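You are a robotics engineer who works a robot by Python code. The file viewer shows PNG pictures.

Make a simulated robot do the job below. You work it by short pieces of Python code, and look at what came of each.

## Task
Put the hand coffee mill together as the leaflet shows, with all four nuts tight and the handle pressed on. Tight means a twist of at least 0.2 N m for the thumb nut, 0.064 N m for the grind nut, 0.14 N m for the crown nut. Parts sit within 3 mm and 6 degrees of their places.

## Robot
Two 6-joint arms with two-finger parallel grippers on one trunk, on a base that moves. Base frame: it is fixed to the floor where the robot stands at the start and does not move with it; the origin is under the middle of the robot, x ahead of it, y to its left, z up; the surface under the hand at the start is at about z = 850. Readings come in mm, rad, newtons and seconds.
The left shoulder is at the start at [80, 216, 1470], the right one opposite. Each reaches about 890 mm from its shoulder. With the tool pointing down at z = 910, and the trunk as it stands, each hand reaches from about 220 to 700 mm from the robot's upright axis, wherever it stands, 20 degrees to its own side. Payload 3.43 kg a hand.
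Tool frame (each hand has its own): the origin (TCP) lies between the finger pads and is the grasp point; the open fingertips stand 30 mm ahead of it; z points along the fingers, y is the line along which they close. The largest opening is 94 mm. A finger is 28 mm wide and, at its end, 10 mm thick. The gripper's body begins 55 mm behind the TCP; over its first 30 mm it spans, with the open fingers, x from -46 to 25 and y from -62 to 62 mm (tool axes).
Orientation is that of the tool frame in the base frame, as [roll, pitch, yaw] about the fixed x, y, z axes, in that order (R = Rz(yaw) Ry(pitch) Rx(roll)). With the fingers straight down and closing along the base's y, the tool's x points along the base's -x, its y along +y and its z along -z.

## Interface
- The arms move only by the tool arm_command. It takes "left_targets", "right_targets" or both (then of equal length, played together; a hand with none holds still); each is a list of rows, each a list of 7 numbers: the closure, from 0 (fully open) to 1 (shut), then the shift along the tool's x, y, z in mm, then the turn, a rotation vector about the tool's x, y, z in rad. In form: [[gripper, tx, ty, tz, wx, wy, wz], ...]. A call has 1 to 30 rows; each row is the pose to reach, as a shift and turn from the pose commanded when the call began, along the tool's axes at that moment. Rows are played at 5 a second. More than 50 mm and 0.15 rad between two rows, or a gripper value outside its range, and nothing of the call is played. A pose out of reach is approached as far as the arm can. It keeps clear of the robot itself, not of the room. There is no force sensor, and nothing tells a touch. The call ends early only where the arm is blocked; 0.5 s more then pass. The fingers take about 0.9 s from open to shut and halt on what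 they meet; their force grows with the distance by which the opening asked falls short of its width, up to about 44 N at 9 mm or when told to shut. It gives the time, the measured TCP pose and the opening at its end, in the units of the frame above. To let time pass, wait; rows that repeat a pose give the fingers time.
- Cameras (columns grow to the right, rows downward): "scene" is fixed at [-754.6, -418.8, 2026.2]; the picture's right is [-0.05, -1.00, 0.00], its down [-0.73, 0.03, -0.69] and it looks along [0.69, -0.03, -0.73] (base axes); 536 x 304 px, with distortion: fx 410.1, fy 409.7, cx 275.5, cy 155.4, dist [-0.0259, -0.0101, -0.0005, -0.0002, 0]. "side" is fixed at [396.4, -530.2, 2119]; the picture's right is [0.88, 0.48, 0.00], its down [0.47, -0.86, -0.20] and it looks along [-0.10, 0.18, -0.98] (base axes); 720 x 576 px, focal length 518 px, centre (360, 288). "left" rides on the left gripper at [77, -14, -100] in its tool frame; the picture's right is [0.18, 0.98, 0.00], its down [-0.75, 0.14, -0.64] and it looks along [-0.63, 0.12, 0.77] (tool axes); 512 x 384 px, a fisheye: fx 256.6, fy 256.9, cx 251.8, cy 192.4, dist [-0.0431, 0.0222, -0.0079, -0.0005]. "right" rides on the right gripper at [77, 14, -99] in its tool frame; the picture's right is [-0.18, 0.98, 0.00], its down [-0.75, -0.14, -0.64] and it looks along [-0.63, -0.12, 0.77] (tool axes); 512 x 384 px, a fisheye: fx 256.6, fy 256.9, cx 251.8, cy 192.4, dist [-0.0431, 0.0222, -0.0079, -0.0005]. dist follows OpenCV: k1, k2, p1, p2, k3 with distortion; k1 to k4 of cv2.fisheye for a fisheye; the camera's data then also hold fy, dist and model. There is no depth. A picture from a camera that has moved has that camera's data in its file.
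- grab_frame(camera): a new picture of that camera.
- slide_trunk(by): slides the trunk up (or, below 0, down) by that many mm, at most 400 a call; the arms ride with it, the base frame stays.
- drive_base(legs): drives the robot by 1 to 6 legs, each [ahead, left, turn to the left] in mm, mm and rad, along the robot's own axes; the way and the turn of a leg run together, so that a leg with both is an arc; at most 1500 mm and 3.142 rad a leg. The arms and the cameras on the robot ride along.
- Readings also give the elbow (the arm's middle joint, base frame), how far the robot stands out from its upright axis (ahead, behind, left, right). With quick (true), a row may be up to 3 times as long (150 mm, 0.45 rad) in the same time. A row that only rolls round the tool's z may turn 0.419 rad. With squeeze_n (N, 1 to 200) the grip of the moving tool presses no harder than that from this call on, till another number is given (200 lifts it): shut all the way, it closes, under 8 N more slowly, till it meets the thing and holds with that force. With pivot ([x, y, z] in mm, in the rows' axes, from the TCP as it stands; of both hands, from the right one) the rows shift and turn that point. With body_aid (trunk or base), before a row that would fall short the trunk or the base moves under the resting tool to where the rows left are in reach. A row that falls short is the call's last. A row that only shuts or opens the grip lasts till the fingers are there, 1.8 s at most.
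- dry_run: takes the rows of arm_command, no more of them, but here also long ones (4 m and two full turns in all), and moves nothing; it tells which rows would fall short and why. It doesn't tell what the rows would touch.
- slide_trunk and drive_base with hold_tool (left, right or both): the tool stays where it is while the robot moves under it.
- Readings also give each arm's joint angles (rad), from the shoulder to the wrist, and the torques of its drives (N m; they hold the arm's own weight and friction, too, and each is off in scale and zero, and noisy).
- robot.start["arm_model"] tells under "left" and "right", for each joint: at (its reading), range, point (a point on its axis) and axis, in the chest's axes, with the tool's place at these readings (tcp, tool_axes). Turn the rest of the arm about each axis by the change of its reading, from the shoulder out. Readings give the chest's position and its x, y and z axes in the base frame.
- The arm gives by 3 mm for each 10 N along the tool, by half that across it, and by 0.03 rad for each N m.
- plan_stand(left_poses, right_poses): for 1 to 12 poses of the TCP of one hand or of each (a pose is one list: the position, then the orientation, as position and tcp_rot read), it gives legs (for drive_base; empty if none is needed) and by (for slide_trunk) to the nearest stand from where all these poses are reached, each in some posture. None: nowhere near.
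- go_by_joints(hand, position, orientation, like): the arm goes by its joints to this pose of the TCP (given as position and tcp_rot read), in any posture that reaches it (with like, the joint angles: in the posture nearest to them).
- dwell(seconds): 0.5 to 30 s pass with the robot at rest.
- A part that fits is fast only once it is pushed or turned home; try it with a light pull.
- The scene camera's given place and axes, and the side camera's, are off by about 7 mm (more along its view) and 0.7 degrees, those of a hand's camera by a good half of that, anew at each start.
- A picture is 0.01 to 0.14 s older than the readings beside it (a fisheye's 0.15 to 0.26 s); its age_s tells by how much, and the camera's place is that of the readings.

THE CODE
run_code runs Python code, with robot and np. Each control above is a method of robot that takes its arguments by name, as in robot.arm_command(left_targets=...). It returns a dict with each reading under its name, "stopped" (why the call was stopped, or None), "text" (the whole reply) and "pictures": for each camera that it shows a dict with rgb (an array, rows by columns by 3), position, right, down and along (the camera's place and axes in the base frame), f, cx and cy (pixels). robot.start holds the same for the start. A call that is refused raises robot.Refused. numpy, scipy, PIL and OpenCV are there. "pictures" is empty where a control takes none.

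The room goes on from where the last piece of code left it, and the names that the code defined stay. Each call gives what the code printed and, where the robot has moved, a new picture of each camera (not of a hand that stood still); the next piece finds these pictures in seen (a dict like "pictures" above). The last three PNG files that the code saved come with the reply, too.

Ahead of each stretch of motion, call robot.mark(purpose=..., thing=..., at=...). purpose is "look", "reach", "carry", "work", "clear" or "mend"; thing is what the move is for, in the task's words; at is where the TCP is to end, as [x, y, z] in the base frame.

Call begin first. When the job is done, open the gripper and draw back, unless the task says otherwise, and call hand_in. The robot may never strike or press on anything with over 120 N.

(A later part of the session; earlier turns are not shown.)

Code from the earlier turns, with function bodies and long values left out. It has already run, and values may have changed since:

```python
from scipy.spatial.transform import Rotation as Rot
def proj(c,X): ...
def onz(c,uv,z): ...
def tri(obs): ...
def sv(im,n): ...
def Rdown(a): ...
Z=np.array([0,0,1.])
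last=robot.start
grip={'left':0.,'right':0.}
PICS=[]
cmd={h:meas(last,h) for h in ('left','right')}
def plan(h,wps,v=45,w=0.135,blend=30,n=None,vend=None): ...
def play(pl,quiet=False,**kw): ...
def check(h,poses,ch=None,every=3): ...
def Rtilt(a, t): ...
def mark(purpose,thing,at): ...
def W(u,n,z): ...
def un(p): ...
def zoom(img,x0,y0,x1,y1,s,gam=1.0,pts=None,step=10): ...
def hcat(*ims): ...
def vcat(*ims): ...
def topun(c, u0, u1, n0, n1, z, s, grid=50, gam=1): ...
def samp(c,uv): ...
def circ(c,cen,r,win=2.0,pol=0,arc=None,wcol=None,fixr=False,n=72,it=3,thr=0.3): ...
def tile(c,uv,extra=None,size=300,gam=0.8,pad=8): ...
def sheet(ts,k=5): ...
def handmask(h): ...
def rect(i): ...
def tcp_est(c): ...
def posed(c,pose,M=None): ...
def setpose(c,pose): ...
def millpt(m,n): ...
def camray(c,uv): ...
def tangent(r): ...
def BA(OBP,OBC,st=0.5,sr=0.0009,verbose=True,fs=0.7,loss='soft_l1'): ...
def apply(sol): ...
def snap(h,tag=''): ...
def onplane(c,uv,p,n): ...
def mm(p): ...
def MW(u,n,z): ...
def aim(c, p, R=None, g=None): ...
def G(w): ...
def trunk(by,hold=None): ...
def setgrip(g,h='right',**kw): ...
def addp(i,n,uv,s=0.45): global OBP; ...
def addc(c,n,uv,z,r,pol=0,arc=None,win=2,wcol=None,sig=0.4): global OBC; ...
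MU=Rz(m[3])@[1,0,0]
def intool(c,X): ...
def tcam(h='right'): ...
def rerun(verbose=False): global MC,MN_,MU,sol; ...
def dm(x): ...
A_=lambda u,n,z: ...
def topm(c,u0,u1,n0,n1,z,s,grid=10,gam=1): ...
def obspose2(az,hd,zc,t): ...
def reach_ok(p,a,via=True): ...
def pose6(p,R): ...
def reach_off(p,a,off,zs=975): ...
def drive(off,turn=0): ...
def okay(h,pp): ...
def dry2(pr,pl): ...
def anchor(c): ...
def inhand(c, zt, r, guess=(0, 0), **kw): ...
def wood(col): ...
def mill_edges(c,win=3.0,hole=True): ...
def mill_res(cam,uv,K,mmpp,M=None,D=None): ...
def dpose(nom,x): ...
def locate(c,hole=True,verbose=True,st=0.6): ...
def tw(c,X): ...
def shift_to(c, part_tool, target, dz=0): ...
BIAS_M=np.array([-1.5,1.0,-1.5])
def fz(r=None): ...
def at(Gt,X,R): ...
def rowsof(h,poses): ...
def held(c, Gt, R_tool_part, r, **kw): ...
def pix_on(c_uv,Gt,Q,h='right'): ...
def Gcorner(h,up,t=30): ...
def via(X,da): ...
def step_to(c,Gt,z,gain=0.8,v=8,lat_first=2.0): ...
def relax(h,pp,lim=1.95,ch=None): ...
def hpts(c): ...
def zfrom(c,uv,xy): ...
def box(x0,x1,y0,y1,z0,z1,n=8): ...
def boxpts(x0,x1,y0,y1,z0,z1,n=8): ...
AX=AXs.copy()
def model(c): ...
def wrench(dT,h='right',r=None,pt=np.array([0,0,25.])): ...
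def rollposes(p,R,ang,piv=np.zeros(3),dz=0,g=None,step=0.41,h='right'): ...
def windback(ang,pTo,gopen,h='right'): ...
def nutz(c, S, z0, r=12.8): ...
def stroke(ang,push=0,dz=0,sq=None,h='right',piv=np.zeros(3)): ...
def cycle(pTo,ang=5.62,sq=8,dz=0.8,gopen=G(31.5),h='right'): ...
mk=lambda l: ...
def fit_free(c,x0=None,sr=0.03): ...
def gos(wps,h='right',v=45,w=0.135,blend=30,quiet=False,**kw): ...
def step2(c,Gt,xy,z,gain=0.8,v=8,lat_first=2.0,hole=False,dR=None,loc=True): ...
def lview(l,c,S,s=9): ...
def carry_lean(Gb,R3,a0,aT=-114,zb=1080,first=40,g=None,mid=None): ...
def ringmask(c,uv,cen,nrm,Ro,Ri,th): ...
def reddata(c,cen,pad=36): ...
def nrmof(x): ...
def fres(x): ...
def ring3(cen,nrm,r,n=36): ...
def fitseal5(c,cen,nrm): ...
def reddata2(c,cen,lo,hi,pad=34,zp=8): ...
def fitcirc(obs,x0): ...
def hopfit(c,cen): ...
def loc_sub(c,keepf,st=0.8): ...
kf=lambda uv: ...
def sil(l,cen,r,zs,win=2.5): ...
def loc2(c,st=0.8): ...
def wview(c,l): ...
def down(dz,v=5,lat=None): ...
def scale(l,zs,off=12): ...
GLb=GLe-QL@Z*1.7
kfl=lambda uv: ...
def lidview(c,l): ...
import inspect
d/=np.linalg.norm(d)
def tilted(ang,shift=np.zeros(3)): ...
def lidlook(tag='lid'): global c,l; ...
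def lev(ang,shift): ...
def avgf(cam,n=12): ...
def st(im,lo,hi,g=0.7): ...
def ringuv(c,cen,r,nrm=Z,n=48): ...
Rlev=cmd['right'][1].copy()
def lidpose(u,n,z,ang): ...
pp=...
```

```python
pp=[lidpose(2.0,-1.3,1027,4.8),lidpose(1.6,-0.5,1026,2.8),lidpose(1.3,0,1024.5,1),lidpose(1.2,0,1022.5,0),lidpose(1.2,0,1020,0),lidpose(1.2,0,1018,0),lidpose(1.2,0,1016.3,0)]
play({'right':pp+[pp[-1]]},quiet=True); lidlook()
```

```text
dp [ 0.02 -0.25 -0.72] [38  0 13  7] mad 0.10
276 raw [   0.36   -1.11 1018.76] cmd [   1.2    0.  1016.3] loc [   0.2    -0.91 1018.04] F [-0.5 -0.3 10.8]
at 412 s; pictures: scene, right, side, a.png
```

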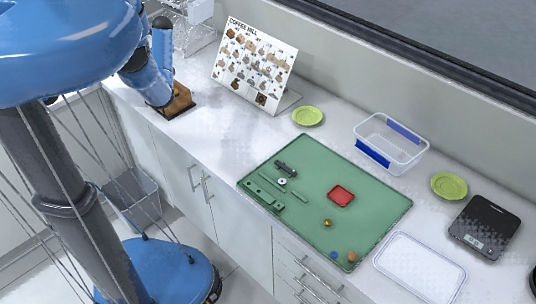

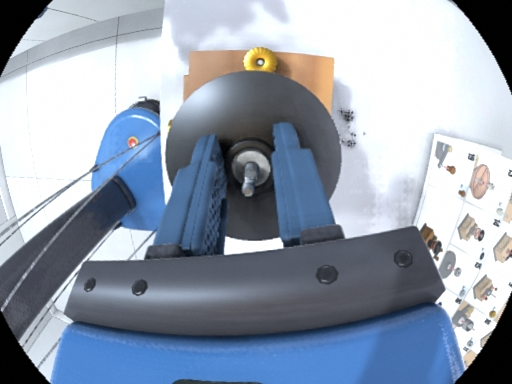

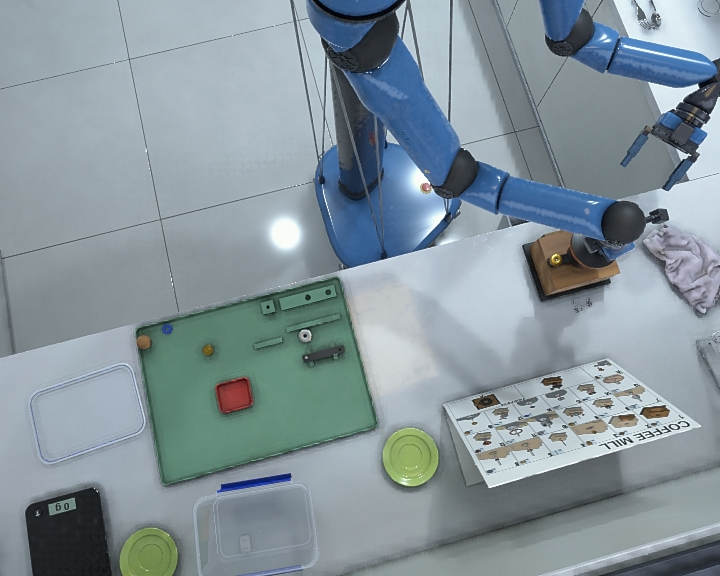

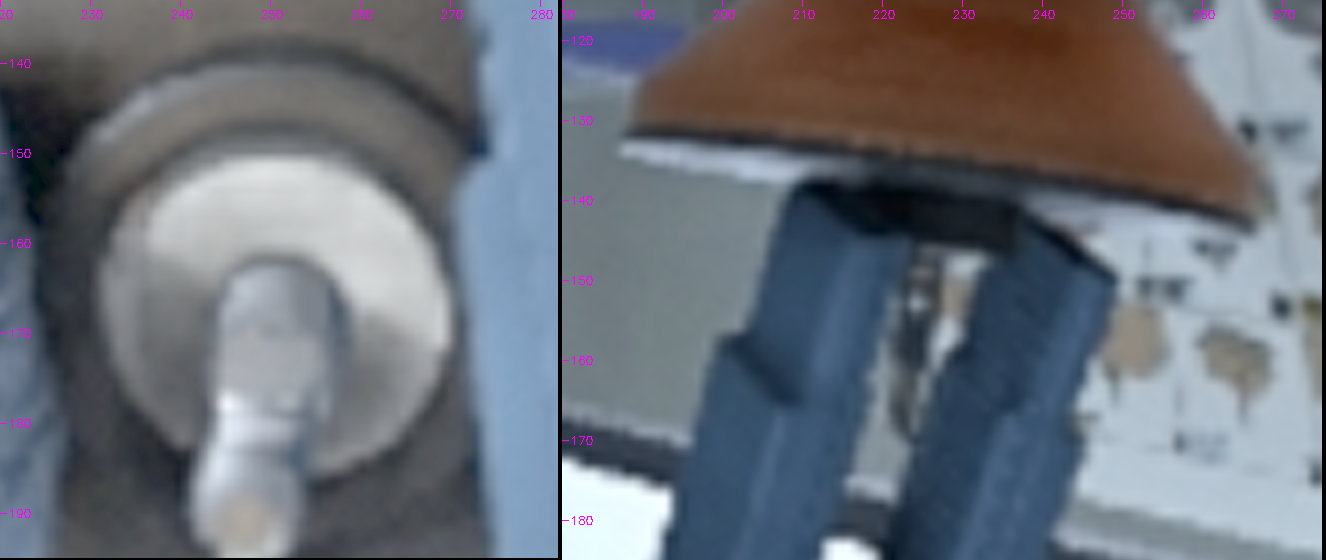

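```python
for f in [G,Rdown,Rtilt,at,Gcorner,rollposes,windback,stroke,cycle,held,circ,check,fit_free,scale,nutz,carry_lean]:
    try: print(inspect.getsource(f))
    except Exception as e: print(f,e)
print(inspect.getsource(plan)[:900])
sv(hcat(PICS[12]['rgb'],PICS[187]['rgb'],PICS[189]['rgb']),'a.png')
```

```text
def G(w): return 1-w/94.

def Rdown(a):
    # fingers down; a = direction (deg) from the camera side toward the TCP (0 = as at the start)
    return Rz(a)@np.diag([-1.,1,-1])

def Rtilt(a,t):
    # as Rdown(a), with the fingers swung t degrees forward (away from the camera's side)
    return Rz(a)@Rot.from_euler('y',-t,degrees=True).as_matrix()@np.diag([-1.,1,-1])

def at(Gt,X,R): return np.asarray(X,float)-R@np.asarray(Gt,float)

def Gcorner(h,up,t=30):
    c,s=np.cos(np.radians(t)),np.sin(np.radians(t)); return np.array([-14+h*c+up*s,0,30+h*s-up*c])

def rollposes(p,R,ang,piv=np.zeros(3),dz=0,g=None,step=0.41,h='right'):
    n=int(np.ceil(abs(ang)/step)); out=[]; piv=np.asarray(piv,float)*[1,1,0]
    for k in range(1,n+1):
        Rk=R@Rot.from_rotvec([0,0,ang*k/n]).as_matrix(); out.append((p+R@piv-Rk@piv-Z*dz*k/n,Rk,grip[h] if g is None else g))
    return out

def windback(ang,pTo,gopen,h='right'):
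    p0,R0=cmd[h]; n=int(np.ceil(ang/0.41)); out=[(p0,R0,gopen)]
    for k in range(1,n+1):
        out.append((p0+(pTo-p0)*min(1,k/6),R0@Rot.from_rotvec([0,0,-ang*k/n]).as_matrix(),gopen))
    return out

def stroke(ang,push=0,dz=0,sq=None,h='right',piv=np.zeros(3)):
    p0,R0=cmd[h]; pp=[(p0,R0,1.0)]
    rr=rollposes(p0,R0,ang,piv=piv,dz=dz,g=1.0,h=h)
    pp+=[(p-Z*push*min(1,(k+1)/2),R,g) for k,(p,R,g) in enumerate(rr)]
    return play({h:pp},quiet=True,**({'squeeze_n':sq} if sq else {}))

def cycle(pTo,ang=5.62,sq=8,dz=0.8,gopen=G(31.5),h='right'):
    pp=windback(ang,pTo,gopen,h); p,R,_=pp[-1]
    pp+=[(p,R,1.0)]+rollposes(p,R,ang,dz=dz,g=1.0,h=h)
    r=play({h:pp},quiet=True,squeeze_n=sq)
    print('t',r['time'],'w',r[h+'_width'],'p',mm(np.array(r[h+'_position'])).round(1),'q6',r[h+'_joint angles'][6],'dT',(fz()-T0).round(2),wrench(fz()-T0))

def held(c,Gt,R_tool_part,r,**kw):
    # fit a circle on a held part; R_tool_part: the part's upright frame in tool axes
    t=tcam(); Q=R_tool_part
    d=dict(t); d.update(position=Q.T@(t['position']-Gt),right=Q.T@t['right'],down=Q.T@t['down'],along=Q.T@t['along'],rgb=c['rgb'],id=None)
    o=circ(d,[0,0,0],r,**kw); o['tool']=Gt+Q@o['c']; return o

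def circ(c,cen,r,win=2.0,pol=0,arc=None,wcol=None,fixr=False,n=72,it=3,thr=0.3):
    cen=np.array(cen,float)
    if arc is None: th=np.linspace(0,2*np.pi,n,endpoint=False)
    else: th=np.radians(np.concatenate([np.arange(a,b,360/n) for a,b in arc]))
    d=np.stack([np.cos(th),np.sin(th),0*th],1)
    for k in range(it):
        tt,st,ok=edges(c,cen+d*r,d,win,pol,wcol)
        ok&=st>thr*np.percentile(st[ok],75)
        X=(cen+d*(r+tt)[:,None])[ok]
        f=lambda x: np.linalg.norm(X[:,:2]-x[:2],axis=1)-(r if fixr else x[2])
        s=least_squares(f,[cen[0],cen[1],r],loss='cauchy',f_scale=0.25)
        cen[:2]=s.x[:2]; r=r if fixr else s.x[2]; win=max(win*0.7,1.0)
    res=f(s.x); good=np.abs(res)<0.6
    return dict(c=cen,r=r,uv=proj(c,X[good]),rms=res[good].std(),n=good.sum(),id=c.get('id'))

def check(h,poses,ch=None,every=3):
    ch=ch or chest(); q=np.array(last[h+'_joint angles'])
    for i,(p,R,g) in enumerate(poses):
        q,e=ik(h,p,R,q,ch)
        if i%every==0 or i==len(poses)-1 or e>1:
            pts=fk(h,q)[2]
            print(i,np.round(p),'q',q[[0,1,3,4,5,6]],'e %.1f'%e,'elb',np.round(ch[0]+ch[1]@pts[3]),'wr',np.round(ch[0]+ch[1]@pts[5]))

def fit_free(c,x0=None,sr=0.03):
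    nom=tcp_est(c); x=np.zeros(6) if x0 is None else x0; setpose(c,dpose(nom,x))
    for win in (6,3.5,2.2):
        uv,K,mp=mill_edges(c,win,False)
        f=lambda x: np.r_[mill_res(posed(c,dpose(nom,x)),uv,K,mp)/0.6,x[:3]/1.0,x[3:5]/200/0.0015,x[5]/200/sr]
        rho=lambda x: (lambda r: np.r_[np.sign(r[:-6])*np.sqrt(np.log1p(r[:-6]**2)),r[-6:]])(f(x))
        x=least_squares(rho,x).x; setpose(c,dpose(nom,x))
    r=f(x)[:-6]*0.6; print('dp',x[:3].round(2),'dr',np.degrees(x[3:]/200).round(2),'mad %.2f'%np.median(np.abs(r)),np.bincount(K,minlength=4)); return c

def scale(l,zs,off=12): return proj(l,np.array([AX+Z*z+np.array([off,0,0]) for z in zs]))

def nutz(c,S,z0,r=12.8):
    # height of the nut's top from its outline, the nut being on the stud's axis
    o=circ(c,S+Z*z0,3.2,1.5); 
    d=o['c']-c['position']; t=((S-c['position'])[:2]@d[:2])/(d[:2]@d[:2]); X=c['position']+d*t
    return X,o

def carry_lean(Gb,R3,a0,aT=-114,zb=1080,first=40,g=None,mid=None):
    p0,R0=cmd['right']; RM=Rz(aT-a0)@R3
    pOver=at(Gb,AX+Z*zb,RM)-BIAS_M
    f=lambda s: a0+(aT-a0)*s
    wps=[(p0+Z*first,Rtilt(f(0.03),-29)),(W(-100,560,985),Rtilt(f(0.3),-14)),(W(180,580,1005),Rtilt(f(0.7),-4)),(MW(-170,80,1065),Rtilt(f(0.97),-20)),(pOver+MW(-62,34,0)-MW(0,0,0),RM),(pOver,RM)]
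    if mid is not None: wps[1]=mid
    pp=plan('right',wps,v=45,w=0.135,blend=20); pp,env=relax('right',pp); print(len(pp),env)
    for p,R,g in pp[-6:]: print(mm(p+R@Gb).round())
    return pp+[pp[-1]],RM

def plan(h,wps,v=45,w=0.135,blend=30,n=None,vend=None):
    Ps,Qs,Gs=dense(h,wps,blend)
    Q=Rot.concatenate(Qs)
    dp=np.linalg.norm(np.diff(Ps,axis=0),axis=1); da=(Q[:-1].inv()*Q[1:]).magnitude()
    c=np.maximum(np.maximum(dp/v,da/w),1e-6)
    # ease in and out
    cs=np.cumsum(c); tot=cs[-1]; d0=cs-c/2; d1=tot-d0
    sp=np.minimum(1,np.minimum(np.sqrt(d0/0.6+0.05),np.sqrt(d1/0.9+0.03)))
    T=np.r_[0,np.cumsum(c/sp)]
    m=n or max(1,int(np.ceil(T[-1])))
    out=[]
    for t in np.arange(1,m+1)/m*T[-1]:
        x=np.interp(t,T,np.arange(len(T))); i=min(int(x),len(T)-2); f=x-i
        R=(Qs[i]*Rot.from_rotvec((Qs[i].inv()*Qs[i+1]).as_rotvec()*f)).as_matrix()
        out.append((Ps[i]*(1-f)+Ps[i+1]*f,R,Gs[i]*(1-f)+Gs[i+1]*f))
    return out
at 412 s; pictures: a.png
```

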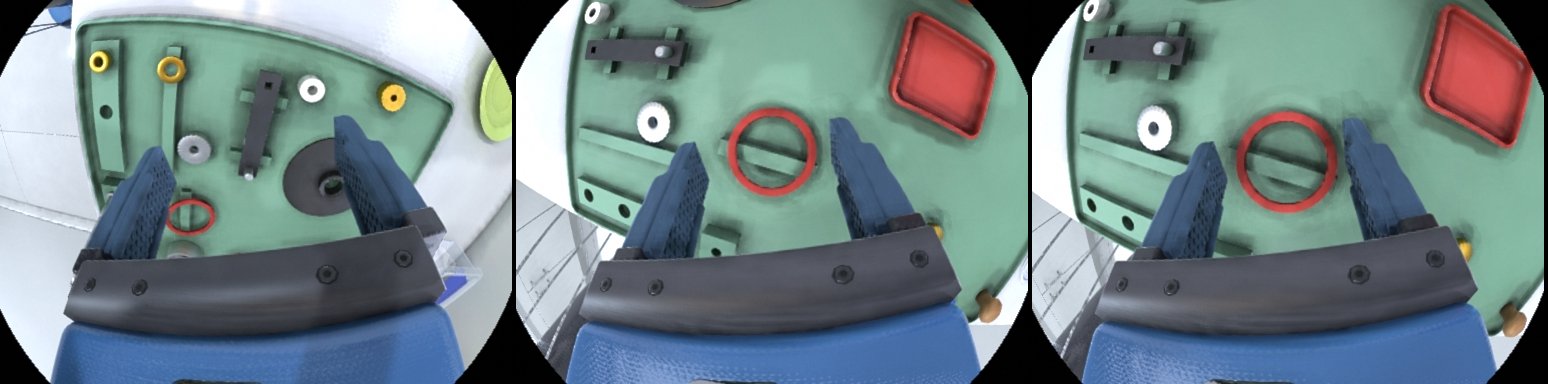

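```python
ims=[]; obs_=[]
for i in (12,13,187,189,190,191,192):
    c=PICS[i]
    if 'pose' not in c: setpose(c,tcp_est(c))
    X=W(-163.9,489,861.7); uv=proj(c,X)
    try:
        o=circ(c,X,4.2,1.5); o2=circ(c,o['c'],15.5,2.0)
        print(i,un(o['c']).round(1),round(o['r'],2),round(o['rms'],2),un(o2['c']).round(1),round(o2['r'],2),'cam',un(c['position']).round(0))
        obs_.append((c,o['c'])); ims.append(tile(c,o2['uv'],[o['uv']],size=330,pad=16))
    except Exception as e: print(i,e)
sv(vcat(hcat(*ims[:4]),hcat(*ims[4:])),'a.png')
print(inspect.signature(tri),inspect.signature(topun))
```

```text
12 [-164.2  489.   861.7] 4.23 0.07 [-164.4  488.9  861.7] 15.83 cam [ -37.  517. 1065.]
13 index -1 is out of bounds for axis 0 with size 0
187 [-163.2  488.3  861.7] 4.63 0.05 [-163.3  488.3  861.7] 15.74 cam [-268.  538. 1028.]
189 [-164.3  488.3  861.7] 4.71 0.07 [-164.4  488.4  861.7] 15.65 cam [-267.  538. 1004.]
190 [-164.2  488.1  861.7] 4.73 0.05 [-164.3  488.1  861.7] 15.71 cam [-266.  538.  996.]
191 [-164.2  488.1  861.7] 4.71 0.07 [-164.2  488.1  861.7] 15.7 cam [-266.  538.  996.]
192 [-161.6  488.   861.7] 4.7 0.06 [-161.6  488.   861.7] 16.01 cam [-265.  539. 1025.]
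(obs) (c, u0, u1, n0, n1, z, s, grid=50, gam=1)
at 412 s; pictures: a.png
```

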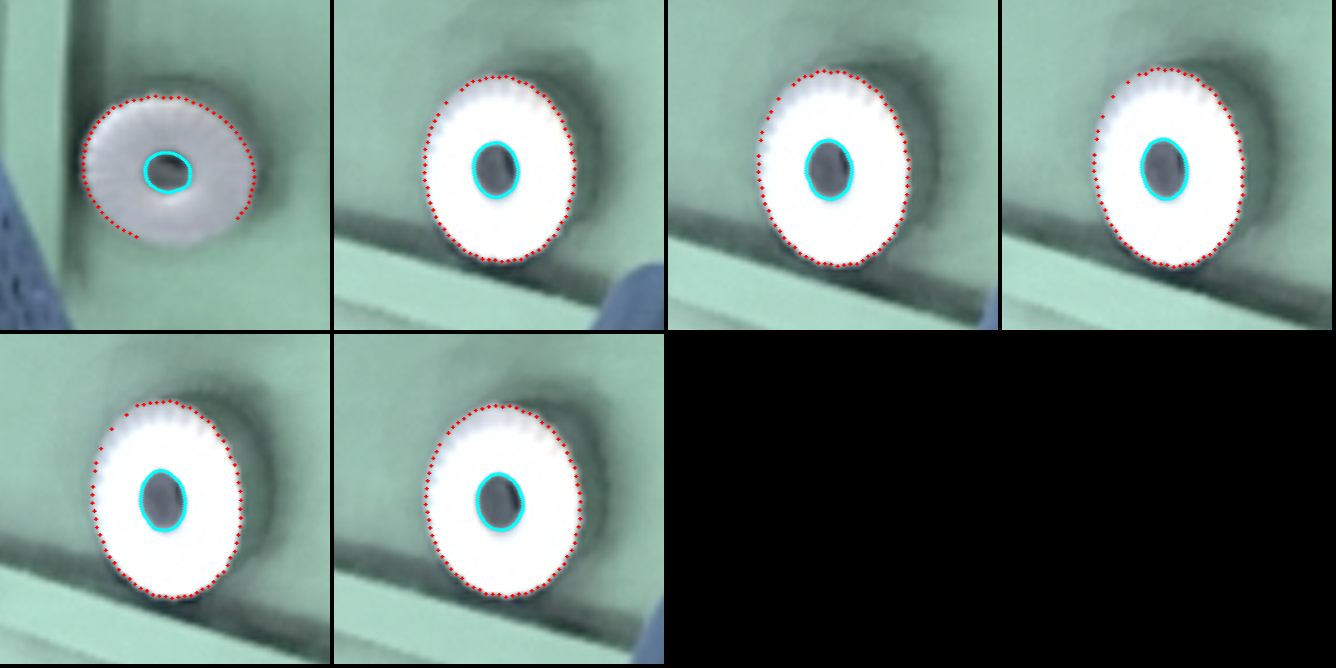

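```python
print(last['trunk travel left (down, up)'])
p0,R0=cmd['right']
mark('clear','lid',p0+Z*39)
play({'right':[(p0+Z*3.5,R0,G(44))]},quiet=True,squeeze_n=30)
trunk(35,hold='left')
c=snap('right','lid_done'); l=snap('left','lid_done')
sv(hcat(zoom(c['rgb'],190,60,320,200,5,0.8),zoom(l['rgb'],180,115,275,185,9,0.8,step=5)),'a.png')
sv(topun(PICS[12],-240,-40,420,600,858,4,grid=20),'b.png')
```

```text
[-801.0, 39.0]
right t 413.7 p [ 696.7    3.1 1089.2] err [-2.48  0.45 -2.92] rot err [ 0.02 -0.01  0.21] w 43.7 q [-0.32  0.49  0.    1.46  0.25 -1.75  2.3 ] chest z 1502.3 stop None
left t 413.7 p [ 727.5  215.7 1053.1] err [-2.09  1.35  0.18] rot err [-0.1   0.03  0.11] w 93.9 q [ 0.37  0.37  0.    1.27  1.01 -1.76 -1.61] chest z 1502.3 stop None
at 414 s; pictures: scene, right, side, a.png, b.png
```

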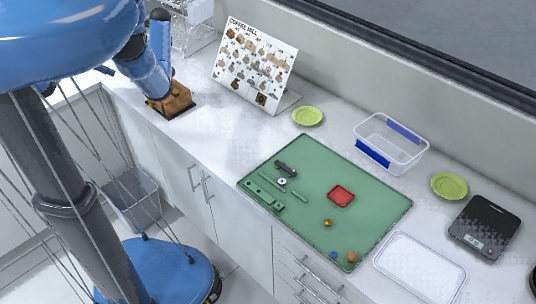

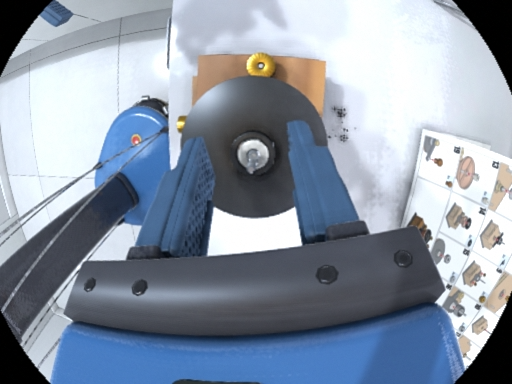

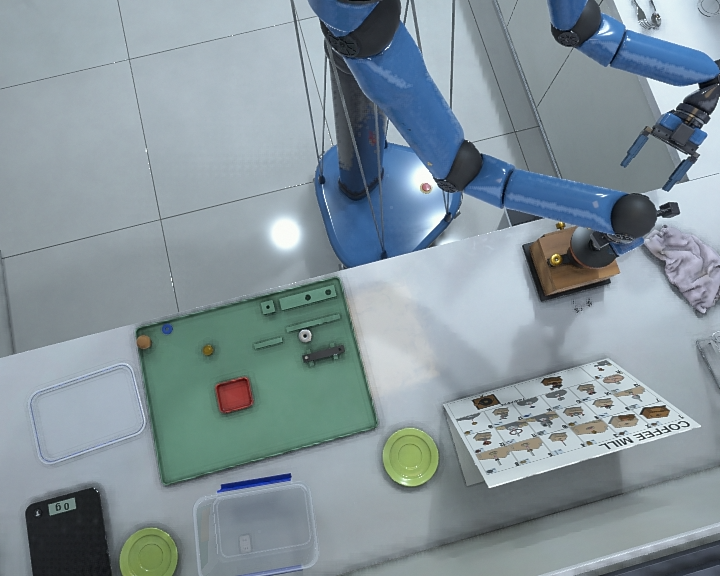

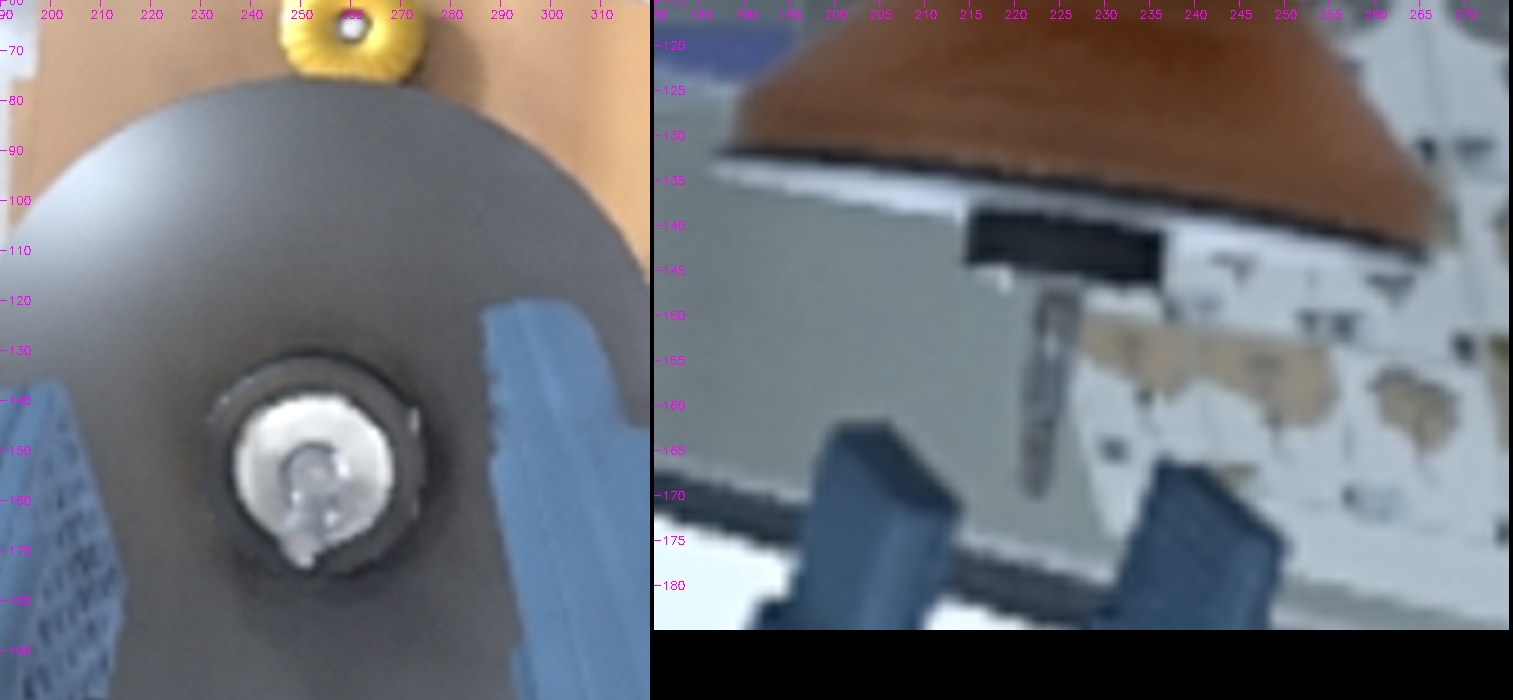

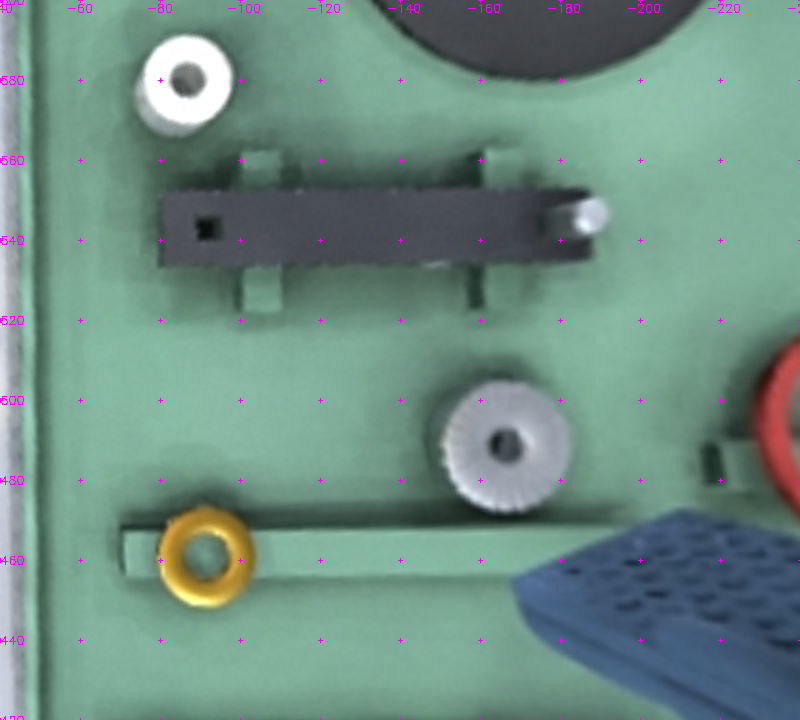

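```python
GN=W(-164.3,488.4,861.7); aN=-47.4; RNg=Rdown(aN); pN=GN*[1,1,0]+Z*(853.2+1.5+30)
p0,R0=cmd['right']; gN=G(43)
wps=[(p0+Z*14-MU*6,R0),(MW(-150,70,1098),Rtilt(-112,-14)),(W(180,575,1040),Rtilt(-88,-4)),(W(-90,520,965),Rdown(-55)),(pN+Z*40,RNg,gN),(pN+Z*24,RNg,gN)]
pp=plan('right',wps,v=45,w=0.135,blend=25); pp,env=relax('right',pp); print(len(pp),env)
if okay('right',pp):
    mark('reach','grind nut',pN)
    play({'right':pp+[pp[-1]]})
    g1_=snap('right','gn_hover'); l=snap('left','lid_done2')
    o=circ(g1_,GN,4.4,2.0); o2=circ(g1_,o['c'],15.7,2.0); print(un(o['c']),o['r'],un(o2['c']),o2['r'],intool(g1_,o2['c']))
    sv(tile(g1_,o2['uv'],[o['uv']],size=600,pad=30),'a.png')
```

```text
18 [0.2 1.4 2.6 3.8 5.  6.  6.  5.  3.8 2.6 1.4 0.2 0.  0.  0.  0.  0.  0. ]
right t 418.7 p [ 208.2 -475.6  907.3] err [-1.45 -4.88 -1.4 ] rot err [-0.1  -0.14  0.38] w 43.7 q [ 1.16  0.13  0.    1.45  0.   -1.57 -0.6 ] chest z 1502.3 stop None
[-164.51  489.37  861.7 ] 4.478666726970943 [-164.53  489.37  861.7 ] 15.80335599122421 [ 1.4   3.57 45.7 ]
at 419 s; pictures: scene, right, side, a.png
```

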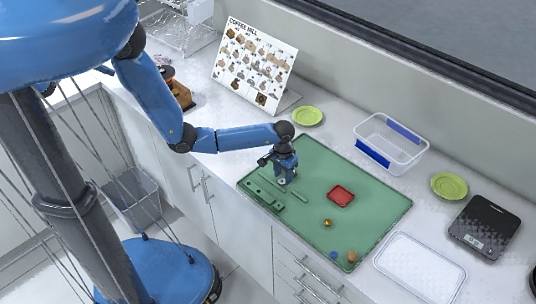

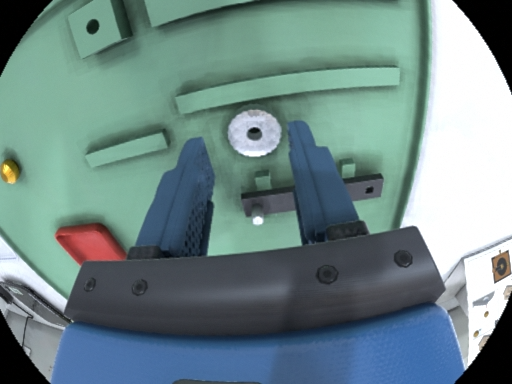

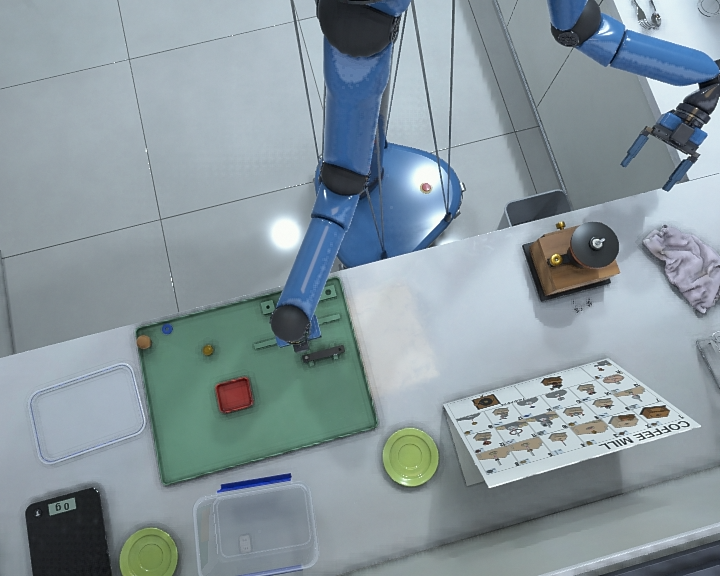

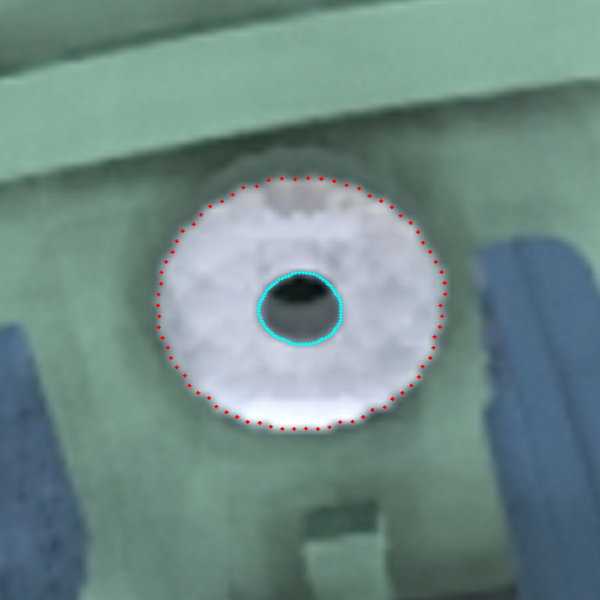

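```python
print(last['right_position'],g1_['pose'][0])
tg=o2['c']*[1,1,0]+Z*884.7
e=(g1_['pose'][0]-tg)*[1,1,0]; base=g1_['cmd'][0]-e*0.8; base[2]=884.7+0.5
gos([(base+Z*12,),(base,)],v=14,blend=4)
g2_=snap('right','gn_down')
o=circ(g2_,o['c'],4.4,2.0); o2=circ(g2_,o['c'],15.7,1.5,arc=[(100,165),(280,345)]); print(un(o['c']),o['r'],un(o2['c']),o2['r'],intool(g2_,o['c']),intool(g2_,o2['c']))
sv(tile(g2_,o2['uv'],[o['uv']],size=600,pad=30),'a.png')
```

```text
[208.2, -475.6, 907.3] [ 208.35 -474.98  907.4 ]
right t 419.6 p [ 209.6 -471.2  884.7] err [-1.47 -3.19 -0.5 ] rot err [-0.1  -0.14  0.38] w 43.7 q [ 1.15  0.13  0.    1.37  0.   -1.5  -0.59] chest z 1502.4 stop None
[-165.52  489.64  861.7 ] 4.491696290413874 [-165.56  489.75  861.7 ] 15.850546312198132 [-1.09 -1.13 22.66] [-1.2  -1.17 22.66]
at 420 s; pictures: scene, right, side, a.png
```

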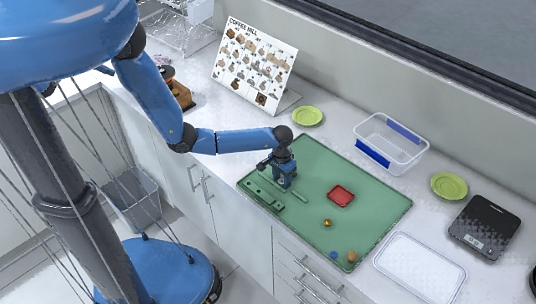

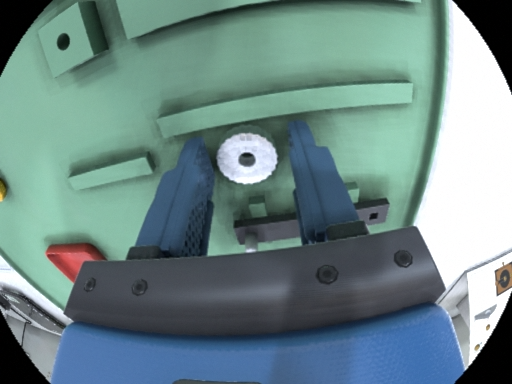

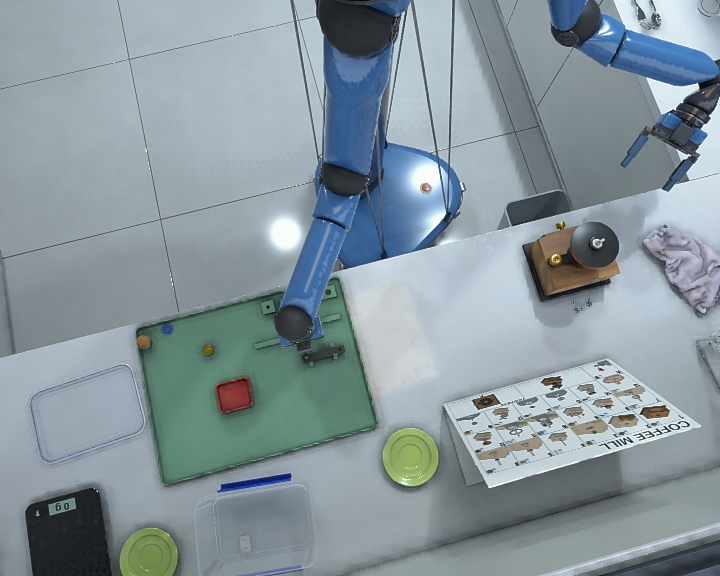

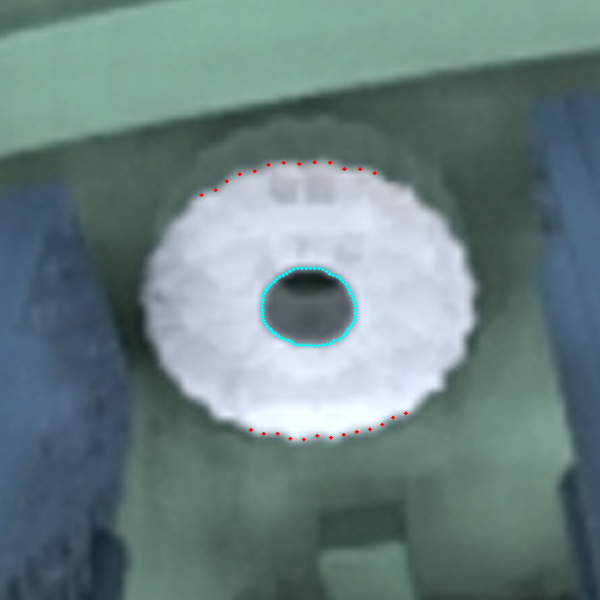

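```python
p0,R0=cmd['right']; p1=p0+R0@np.array([-1.8,-0.6,0.6])
play({'right':[(p1,R0,G(38)),(p1,R0,1.0)]},squeeze_n=20)
g3_=snap('right','gn_grip')
o=circ(g3_,o['c'],4.4,2.0); o2=circ(g3_,o['c'],15.8,1.5,arc=[(95,170),(275,350)]); print(un(o['c']),o['r'],un(o2['c']),o2['r'],intool(g3_,o['c']),intool(g3_,o2['c']),last['right_width'])
sv(tile(g3_,o2['uv'],[o['uv']],size=600,pad=30),'a.png')
```

```text
right t 420.9 p [ 209.8 -471.6  884.6] err [-2.04 -1.86  0.  ] rot err [ 0.02 -0.02  0.21] w 30.6 q [ 1.15  0.13  0.    1.37  0.   -1.5  -0.59] chest z 1502.8 stop None
[-164.61  489.55  861.7 ] 4.472573671983441 [-164.59  489.68  861.7 ] 15.89862170866722 [-0.57 -0.22 22.54] [-0.69 -0.2  22.54] 30.6
at 421 s; pictures: scene, right, side, a.png
```

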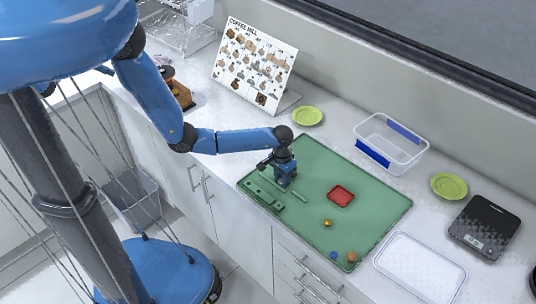

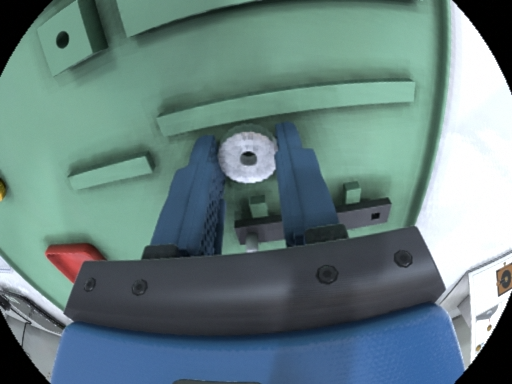

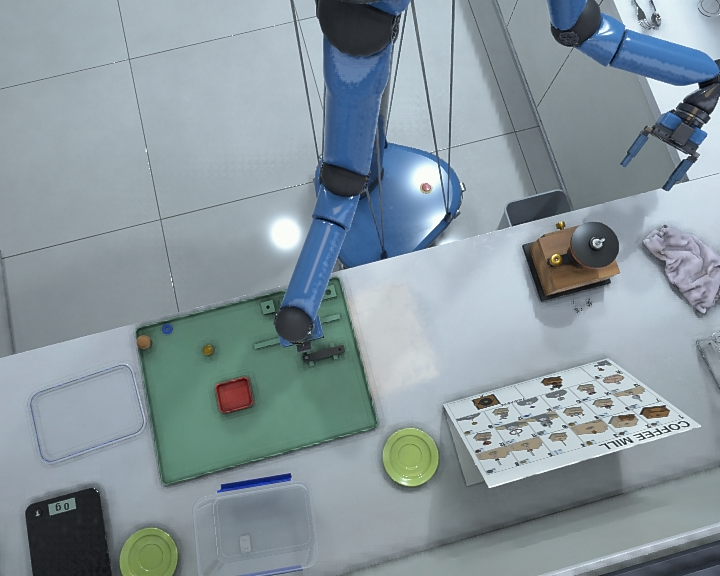

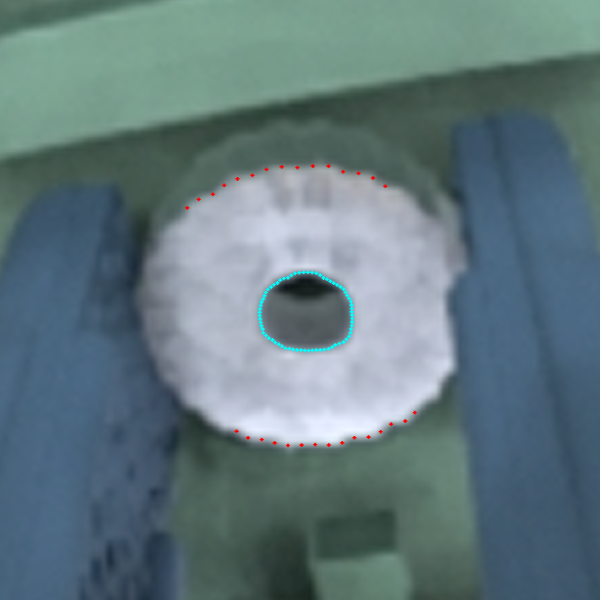

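```python
GNt=np.array([-1.0,-0.2,23.2]); GNb=GNt+np.array([0,0,8.7]); print(BIAS_M,AX)
p0,R0=cmd['right']; aT=-188; RM=Rdown(aT); f=lambda s: aN+(aT-aN)*s
pOver=at(GNb,AX*[1,1,0]+Z*1076,RM)
wps=[(p0+Z*40,Rdown(f(0.04))),(W(-90,535,975),Rdown(f(0.25))),(W(180,580,1040),Rdown(f(0.6))),(MW(-170,80,1100),Rdown(f(0.88))),(pOver+MW(-50,26,2)-MW(0,0,0),Rdown(f(0.98))),(pOver,RM)]
pp=plan('right',wps,v=45,w=0.135,blend=20); pp,env=relax('right',pp); print(len(pp),env)
for p,R,g in pp[-6:]: print(mm(p+R@GNb).round())
check('right',pp,every=4)
if okay('right',pp):
    mark('carry','grind nut',pOver-Z*35)
    play({'right':pp+[pp[-1]]})
    c=snap('right','gn_over'); l=snap('left','gn_over')
    sv(hcat(zoom(c['rgb'],190,60,320,200,5,0.8),zoom(l['rgb'],180,125,275,205,9,0.8,step=5)),'a.png')
```

```text
[-1.5  1.  -1.5] [698.19   1.86   0.  ]
22 [ 7.4  8.6  9.8 11.  12.2 13.4 14.6 15.8 17.  18.2 19.4 20.6 21.8 20.  17.5 15.  12.5 10.  29.  29.  29.  29. ]
[-168.   84. 1067.]
[-129.   67. 1072.]
[ -81.   56. 1078.]
[ -41.   37. 1081.]
[  -5.   18. 1080.]
[  13.    9. 1080.]
0 [ 212. -470.  912.] q [ 1.14  0.04  1.56 -0.   -1.47 -0.51] e 0.0 elb [ 157. -129. 1143.] wr [ 208. -443. 1115.]
4 [ 292. -455.  972.] q [ 0.94  0.01  1.77 -0.   -1.57  0.21] e 0.0 elb [ 164. -117. 1141.] wr [ 277. -414. 1173.]
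8 [ 428. -368. 1013.] q [ 0.54 -0.02  1.92 -0.   -1.61  1.13] e 0.0 elb [ 170. -100. 1140.] wr [ 387. -325. 1209.]
12 [ 549. -274. 1054.] q [ 0.19  0.08  1.92  0.   -1.62  2.  ] e 0.0 elb [ 208. -107. 1145.] wr [ 481. -241. 1244.]
16 [ 627. -173. 1099.] q [-0.07  0.32  1.77  0.   -1.88  2.78] e 0.0 elb [ 296. -107. 1171.] wr [ 584. -164. 1299.]
18 [ 662.  -94. 1106.] q [-0.2   0.23  1.86  0.05 -1.58  3.  ] e 19.3 elb [ 269.  -85. 1159.] wr [ 562. -105. 1285.]
19 [ 679.  -54. 1109.] q [-0.23  0.27  1.8   0.12 -1.55  3.  ] e 46.4 elb [ 282.  -82. 1164.] wr [ 578.  -92. 1283.]
20 [ 693.  -17. 1109.] q [-0.27  0.31  1.72  0.18 -1.51  3.  ] e 64.3 elb [ 294.  -77. 1169.] wr [ 594.  -75. 1278.]
21 [ 699.    2. 1108.] q [-0.29  0.33  1.69  0.21 -1.48  3.  ] e 72.3 elb [ 300.  -74. 1172.] wr [ 602.  -67. 1274.]
right hand would fall short: row 19, 20, 21, 22 (row 19: joint 6 at its end (1 is at the shoulder); short by 23.0 mm and 0.192 rad; another posture of the arm reaches the last pose; with body_aid the robot looks for a place from which the rows are in reach)
at 421 s; pictures: scene, side
```

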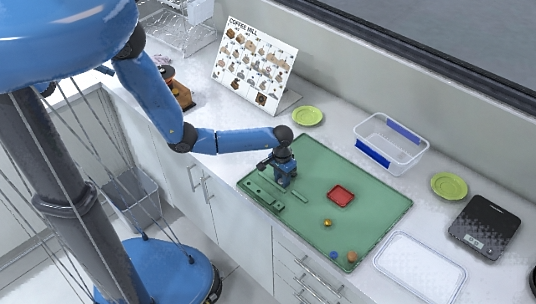

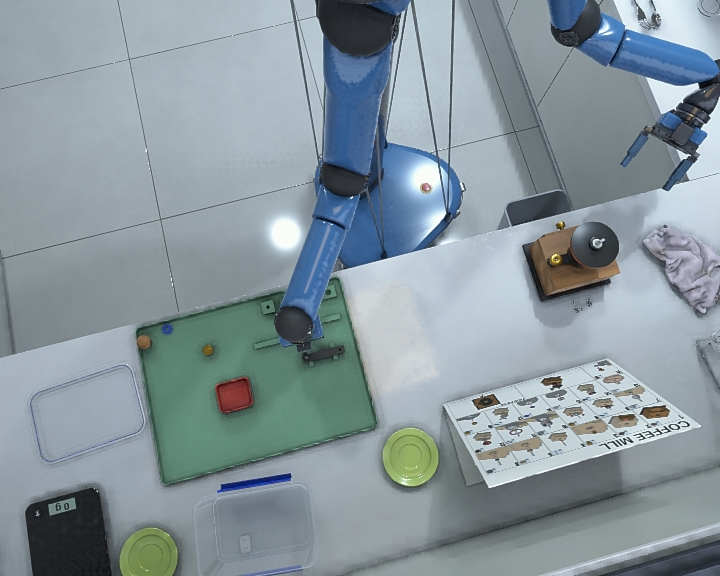

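```python
aT=172; RM=Rdown(aT); f=lambda s: aN+(aT-aN)*s
pOver=at(GNb,AX*[1,1,0]+Z*1076,RM)
wps=[(p0+Z*40,Rdown(f(0.05))),(W(-90,535,975),Rdown(f(0.2))),(W(180,580,1040),Rdown(f(0.55))),(MW(-170,80,1100),Rdown(f(0.8))),(pOver+MW(-50,26,2)-MW(0,0,0),Rdown(f(0.95))),(pOver,RM)]
pp=plan('right',wps,v=45,w=0.14,blend=20); pp,env=relax('right',pp); print(len(pp),env)
for p,R,g in pp[-8:]: print(mm(p+R@GNb).round())
if okay('right',pp):
    mark('carry','grind nut',pOver-Z*35)
    play({'right':pp+[pp[-1]]})
    c=snap('right','gn_over'); l=snap('left','gn_over')
    sv(hcat(zoom(c['rgb'],190,60,320,200,5,0.8),zoom(l['rgb'],180,125,275,205,9,0.8,step=5)),'a.png')
```

```text
29 [0.  0.  0.  0.  0.  0.  0.  0.  0.  0.  0.  0.  0.  0.  0.2 1.4 2.6 3.8 5.  6.  7.  8.  8.  8.  7.  6.  4.8 2.5 0. ]
[-185.   86. 1062.]
[-160.   79. 1069.]
[-132.   67. 1071.]
[-103.   54. 1073.]
[ -75.   41. 1076.]
[ -46.   27. 1078.]
[ -15.    9. 1077.]
[   0.    0. 1076.]
right t 427.5 p [ 698.     1.5 1104.4] err [-1.15 -0.02 -3.5 ] rot err [-0.08 -0.34  0.32] w 30.6 q [-0.41  0.63  0.    1.3   0.   -1.93 -2.86] chest z 1502.2 stop None
at 428 s; pictures: scene, right, side, a.png
```

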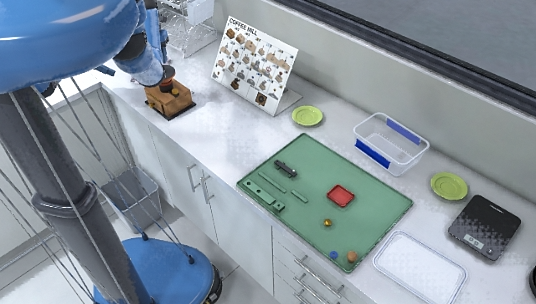

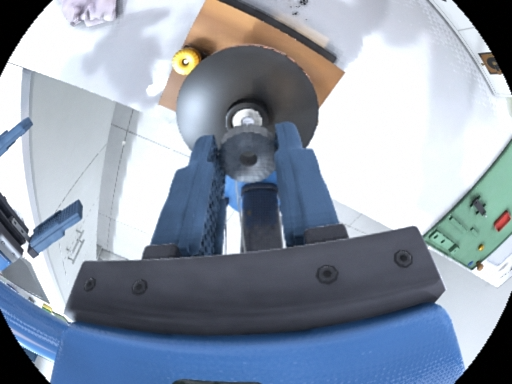

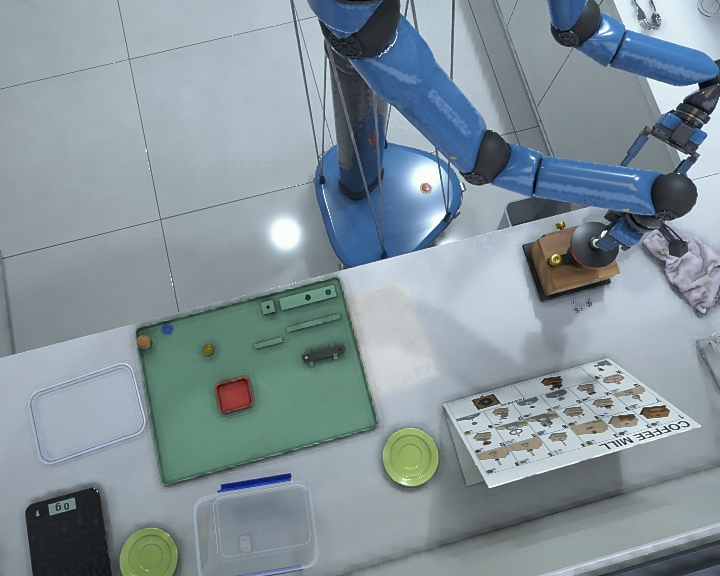

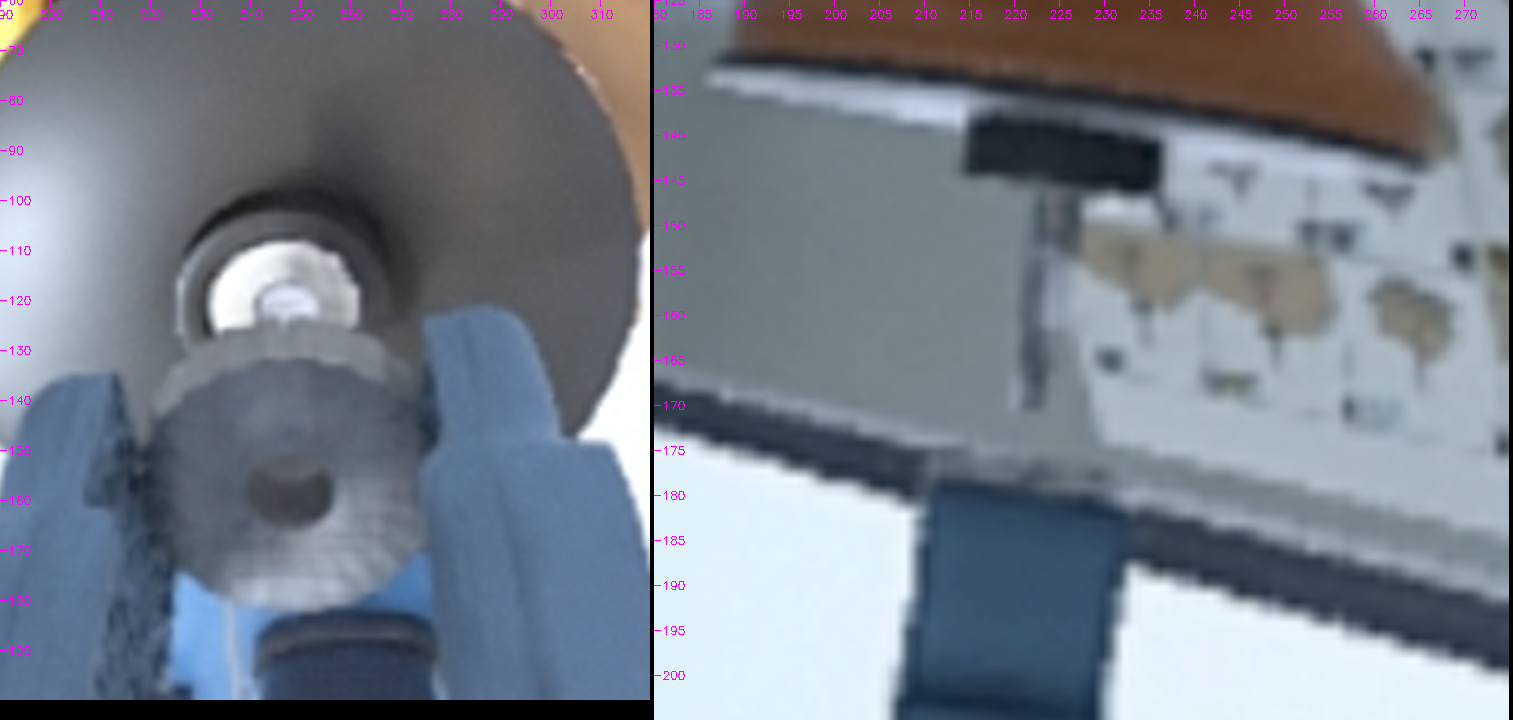

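```python
def loc3(c,st=0.8):
    setpose(c,tcp_est(c))
    def k(uv):
        a=np.linalg.norm((onz(c,uv,1019)-AX)[:,:2],axis=1)>56.5
        return a&(uv[:,1]<232)&~((uv[:,0]>150)&(uv[:,0]<345)&(uv[:,1]>118))
    return loc_sub(c,k,st)
def relmm(X): return (mm(X)-mm(AX))[:2].round(2)
c=loc3(c)
az=np.degrees(np.arctan2(*(c['position']-AX)[1::-1]))
ob=circ(c,AX+Z*1030.8,10,2.0,pol=-1,arc=[(az-85,az+85)]); oe=circ(c,AX+Z*1019.5,53.4,2.5,arc=[(az-95,az+95)]); oh=circ(c,AX+Z*1030,15.2,1.5,arc=[(az-85,az+85)])
on=circ(c,tw(c,GNt),4.45,1.5)
for nm,o in (('bush',ob),('lid',oe),('hub',oh),('nut',on)): print(nm,relmm(o['c']),(o['c']-AX).round(2),round(o['r'],2),round(o['rms'],2))
print('nut bottom',(tw(c,GNb)-AX).round(2), intool(c,on['c']).round(2))
def lpt(l,uv):
    # where the left camera's ray passes the shaft's axis: sideways offset and height
    v=(AX-l['position'])*[1,1,0]; v/=np.linalg.norm(v); s=np.cross(Z,v)
    X=onplane(l,np.array(uv,float),AX,v); return np.round([(X-AX)@s,X[2]],2)
v_=(AX-l['position'])*[1,1,0]; v_/=np.linalg.norm(v_); sL_=np.cross(Z,v_); print('view',v_,'side',sL_)
for nm,uv in (('tip',(222.1,170.3)),('hubL',(214.5,144.3)),('hubR',(236.4,146.7)),('nutL',(210,175)),('nutR',(233.5,178)),('fingL',(210.3,178.3)),('fingR',(233,181.5))): print(nm,lpt(l,uv))
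sv(hcat(zoom(c['rgb'],165,35,335,200,4.5,0.8,pts=[ob['uv'],oe['uv'],oh['uv'],on['uv']]),zoom(st(avgf('left',6),20,220,1),200,160,245,200,18,1,step=5)),'a.png')
```

```text
dp [-0.1   0.9   0.29] [35 15 42  5] mad 0.13
bush [-0.88 -2.92] [  -2.64    1.53 1030.8 ] 10.45 0.14
lid [-0.67 -3.6 ] [  -2.95    2.17 1019.5 ] 53.74 0.2
hub [1.38 0.66] [   1.46    0.47 1030.  ] 13.86 0.18
nut [-1.12 -0.62] [  -1.24   -0.31 1081.7 ] 4.63 0.12
nut bottom [  -1.16   -0.44 1073.  ] [-1.06 -0.32 23.2 ]
view [-0.08 -1.   -0.  ] side [ 1.   -0.08  0.  ]
tip [  -1.54 1064.98]
hubL [ -16.46 1032.41]
hubR [  12.54 1031.49]
nutL [ -16.59 1073.34]
nutR [  14.87 1073.  ]
fingL [ -15.6  1077.63]
fingR [  14.89 1077.71]
at 428 s; pictures: a.png
```

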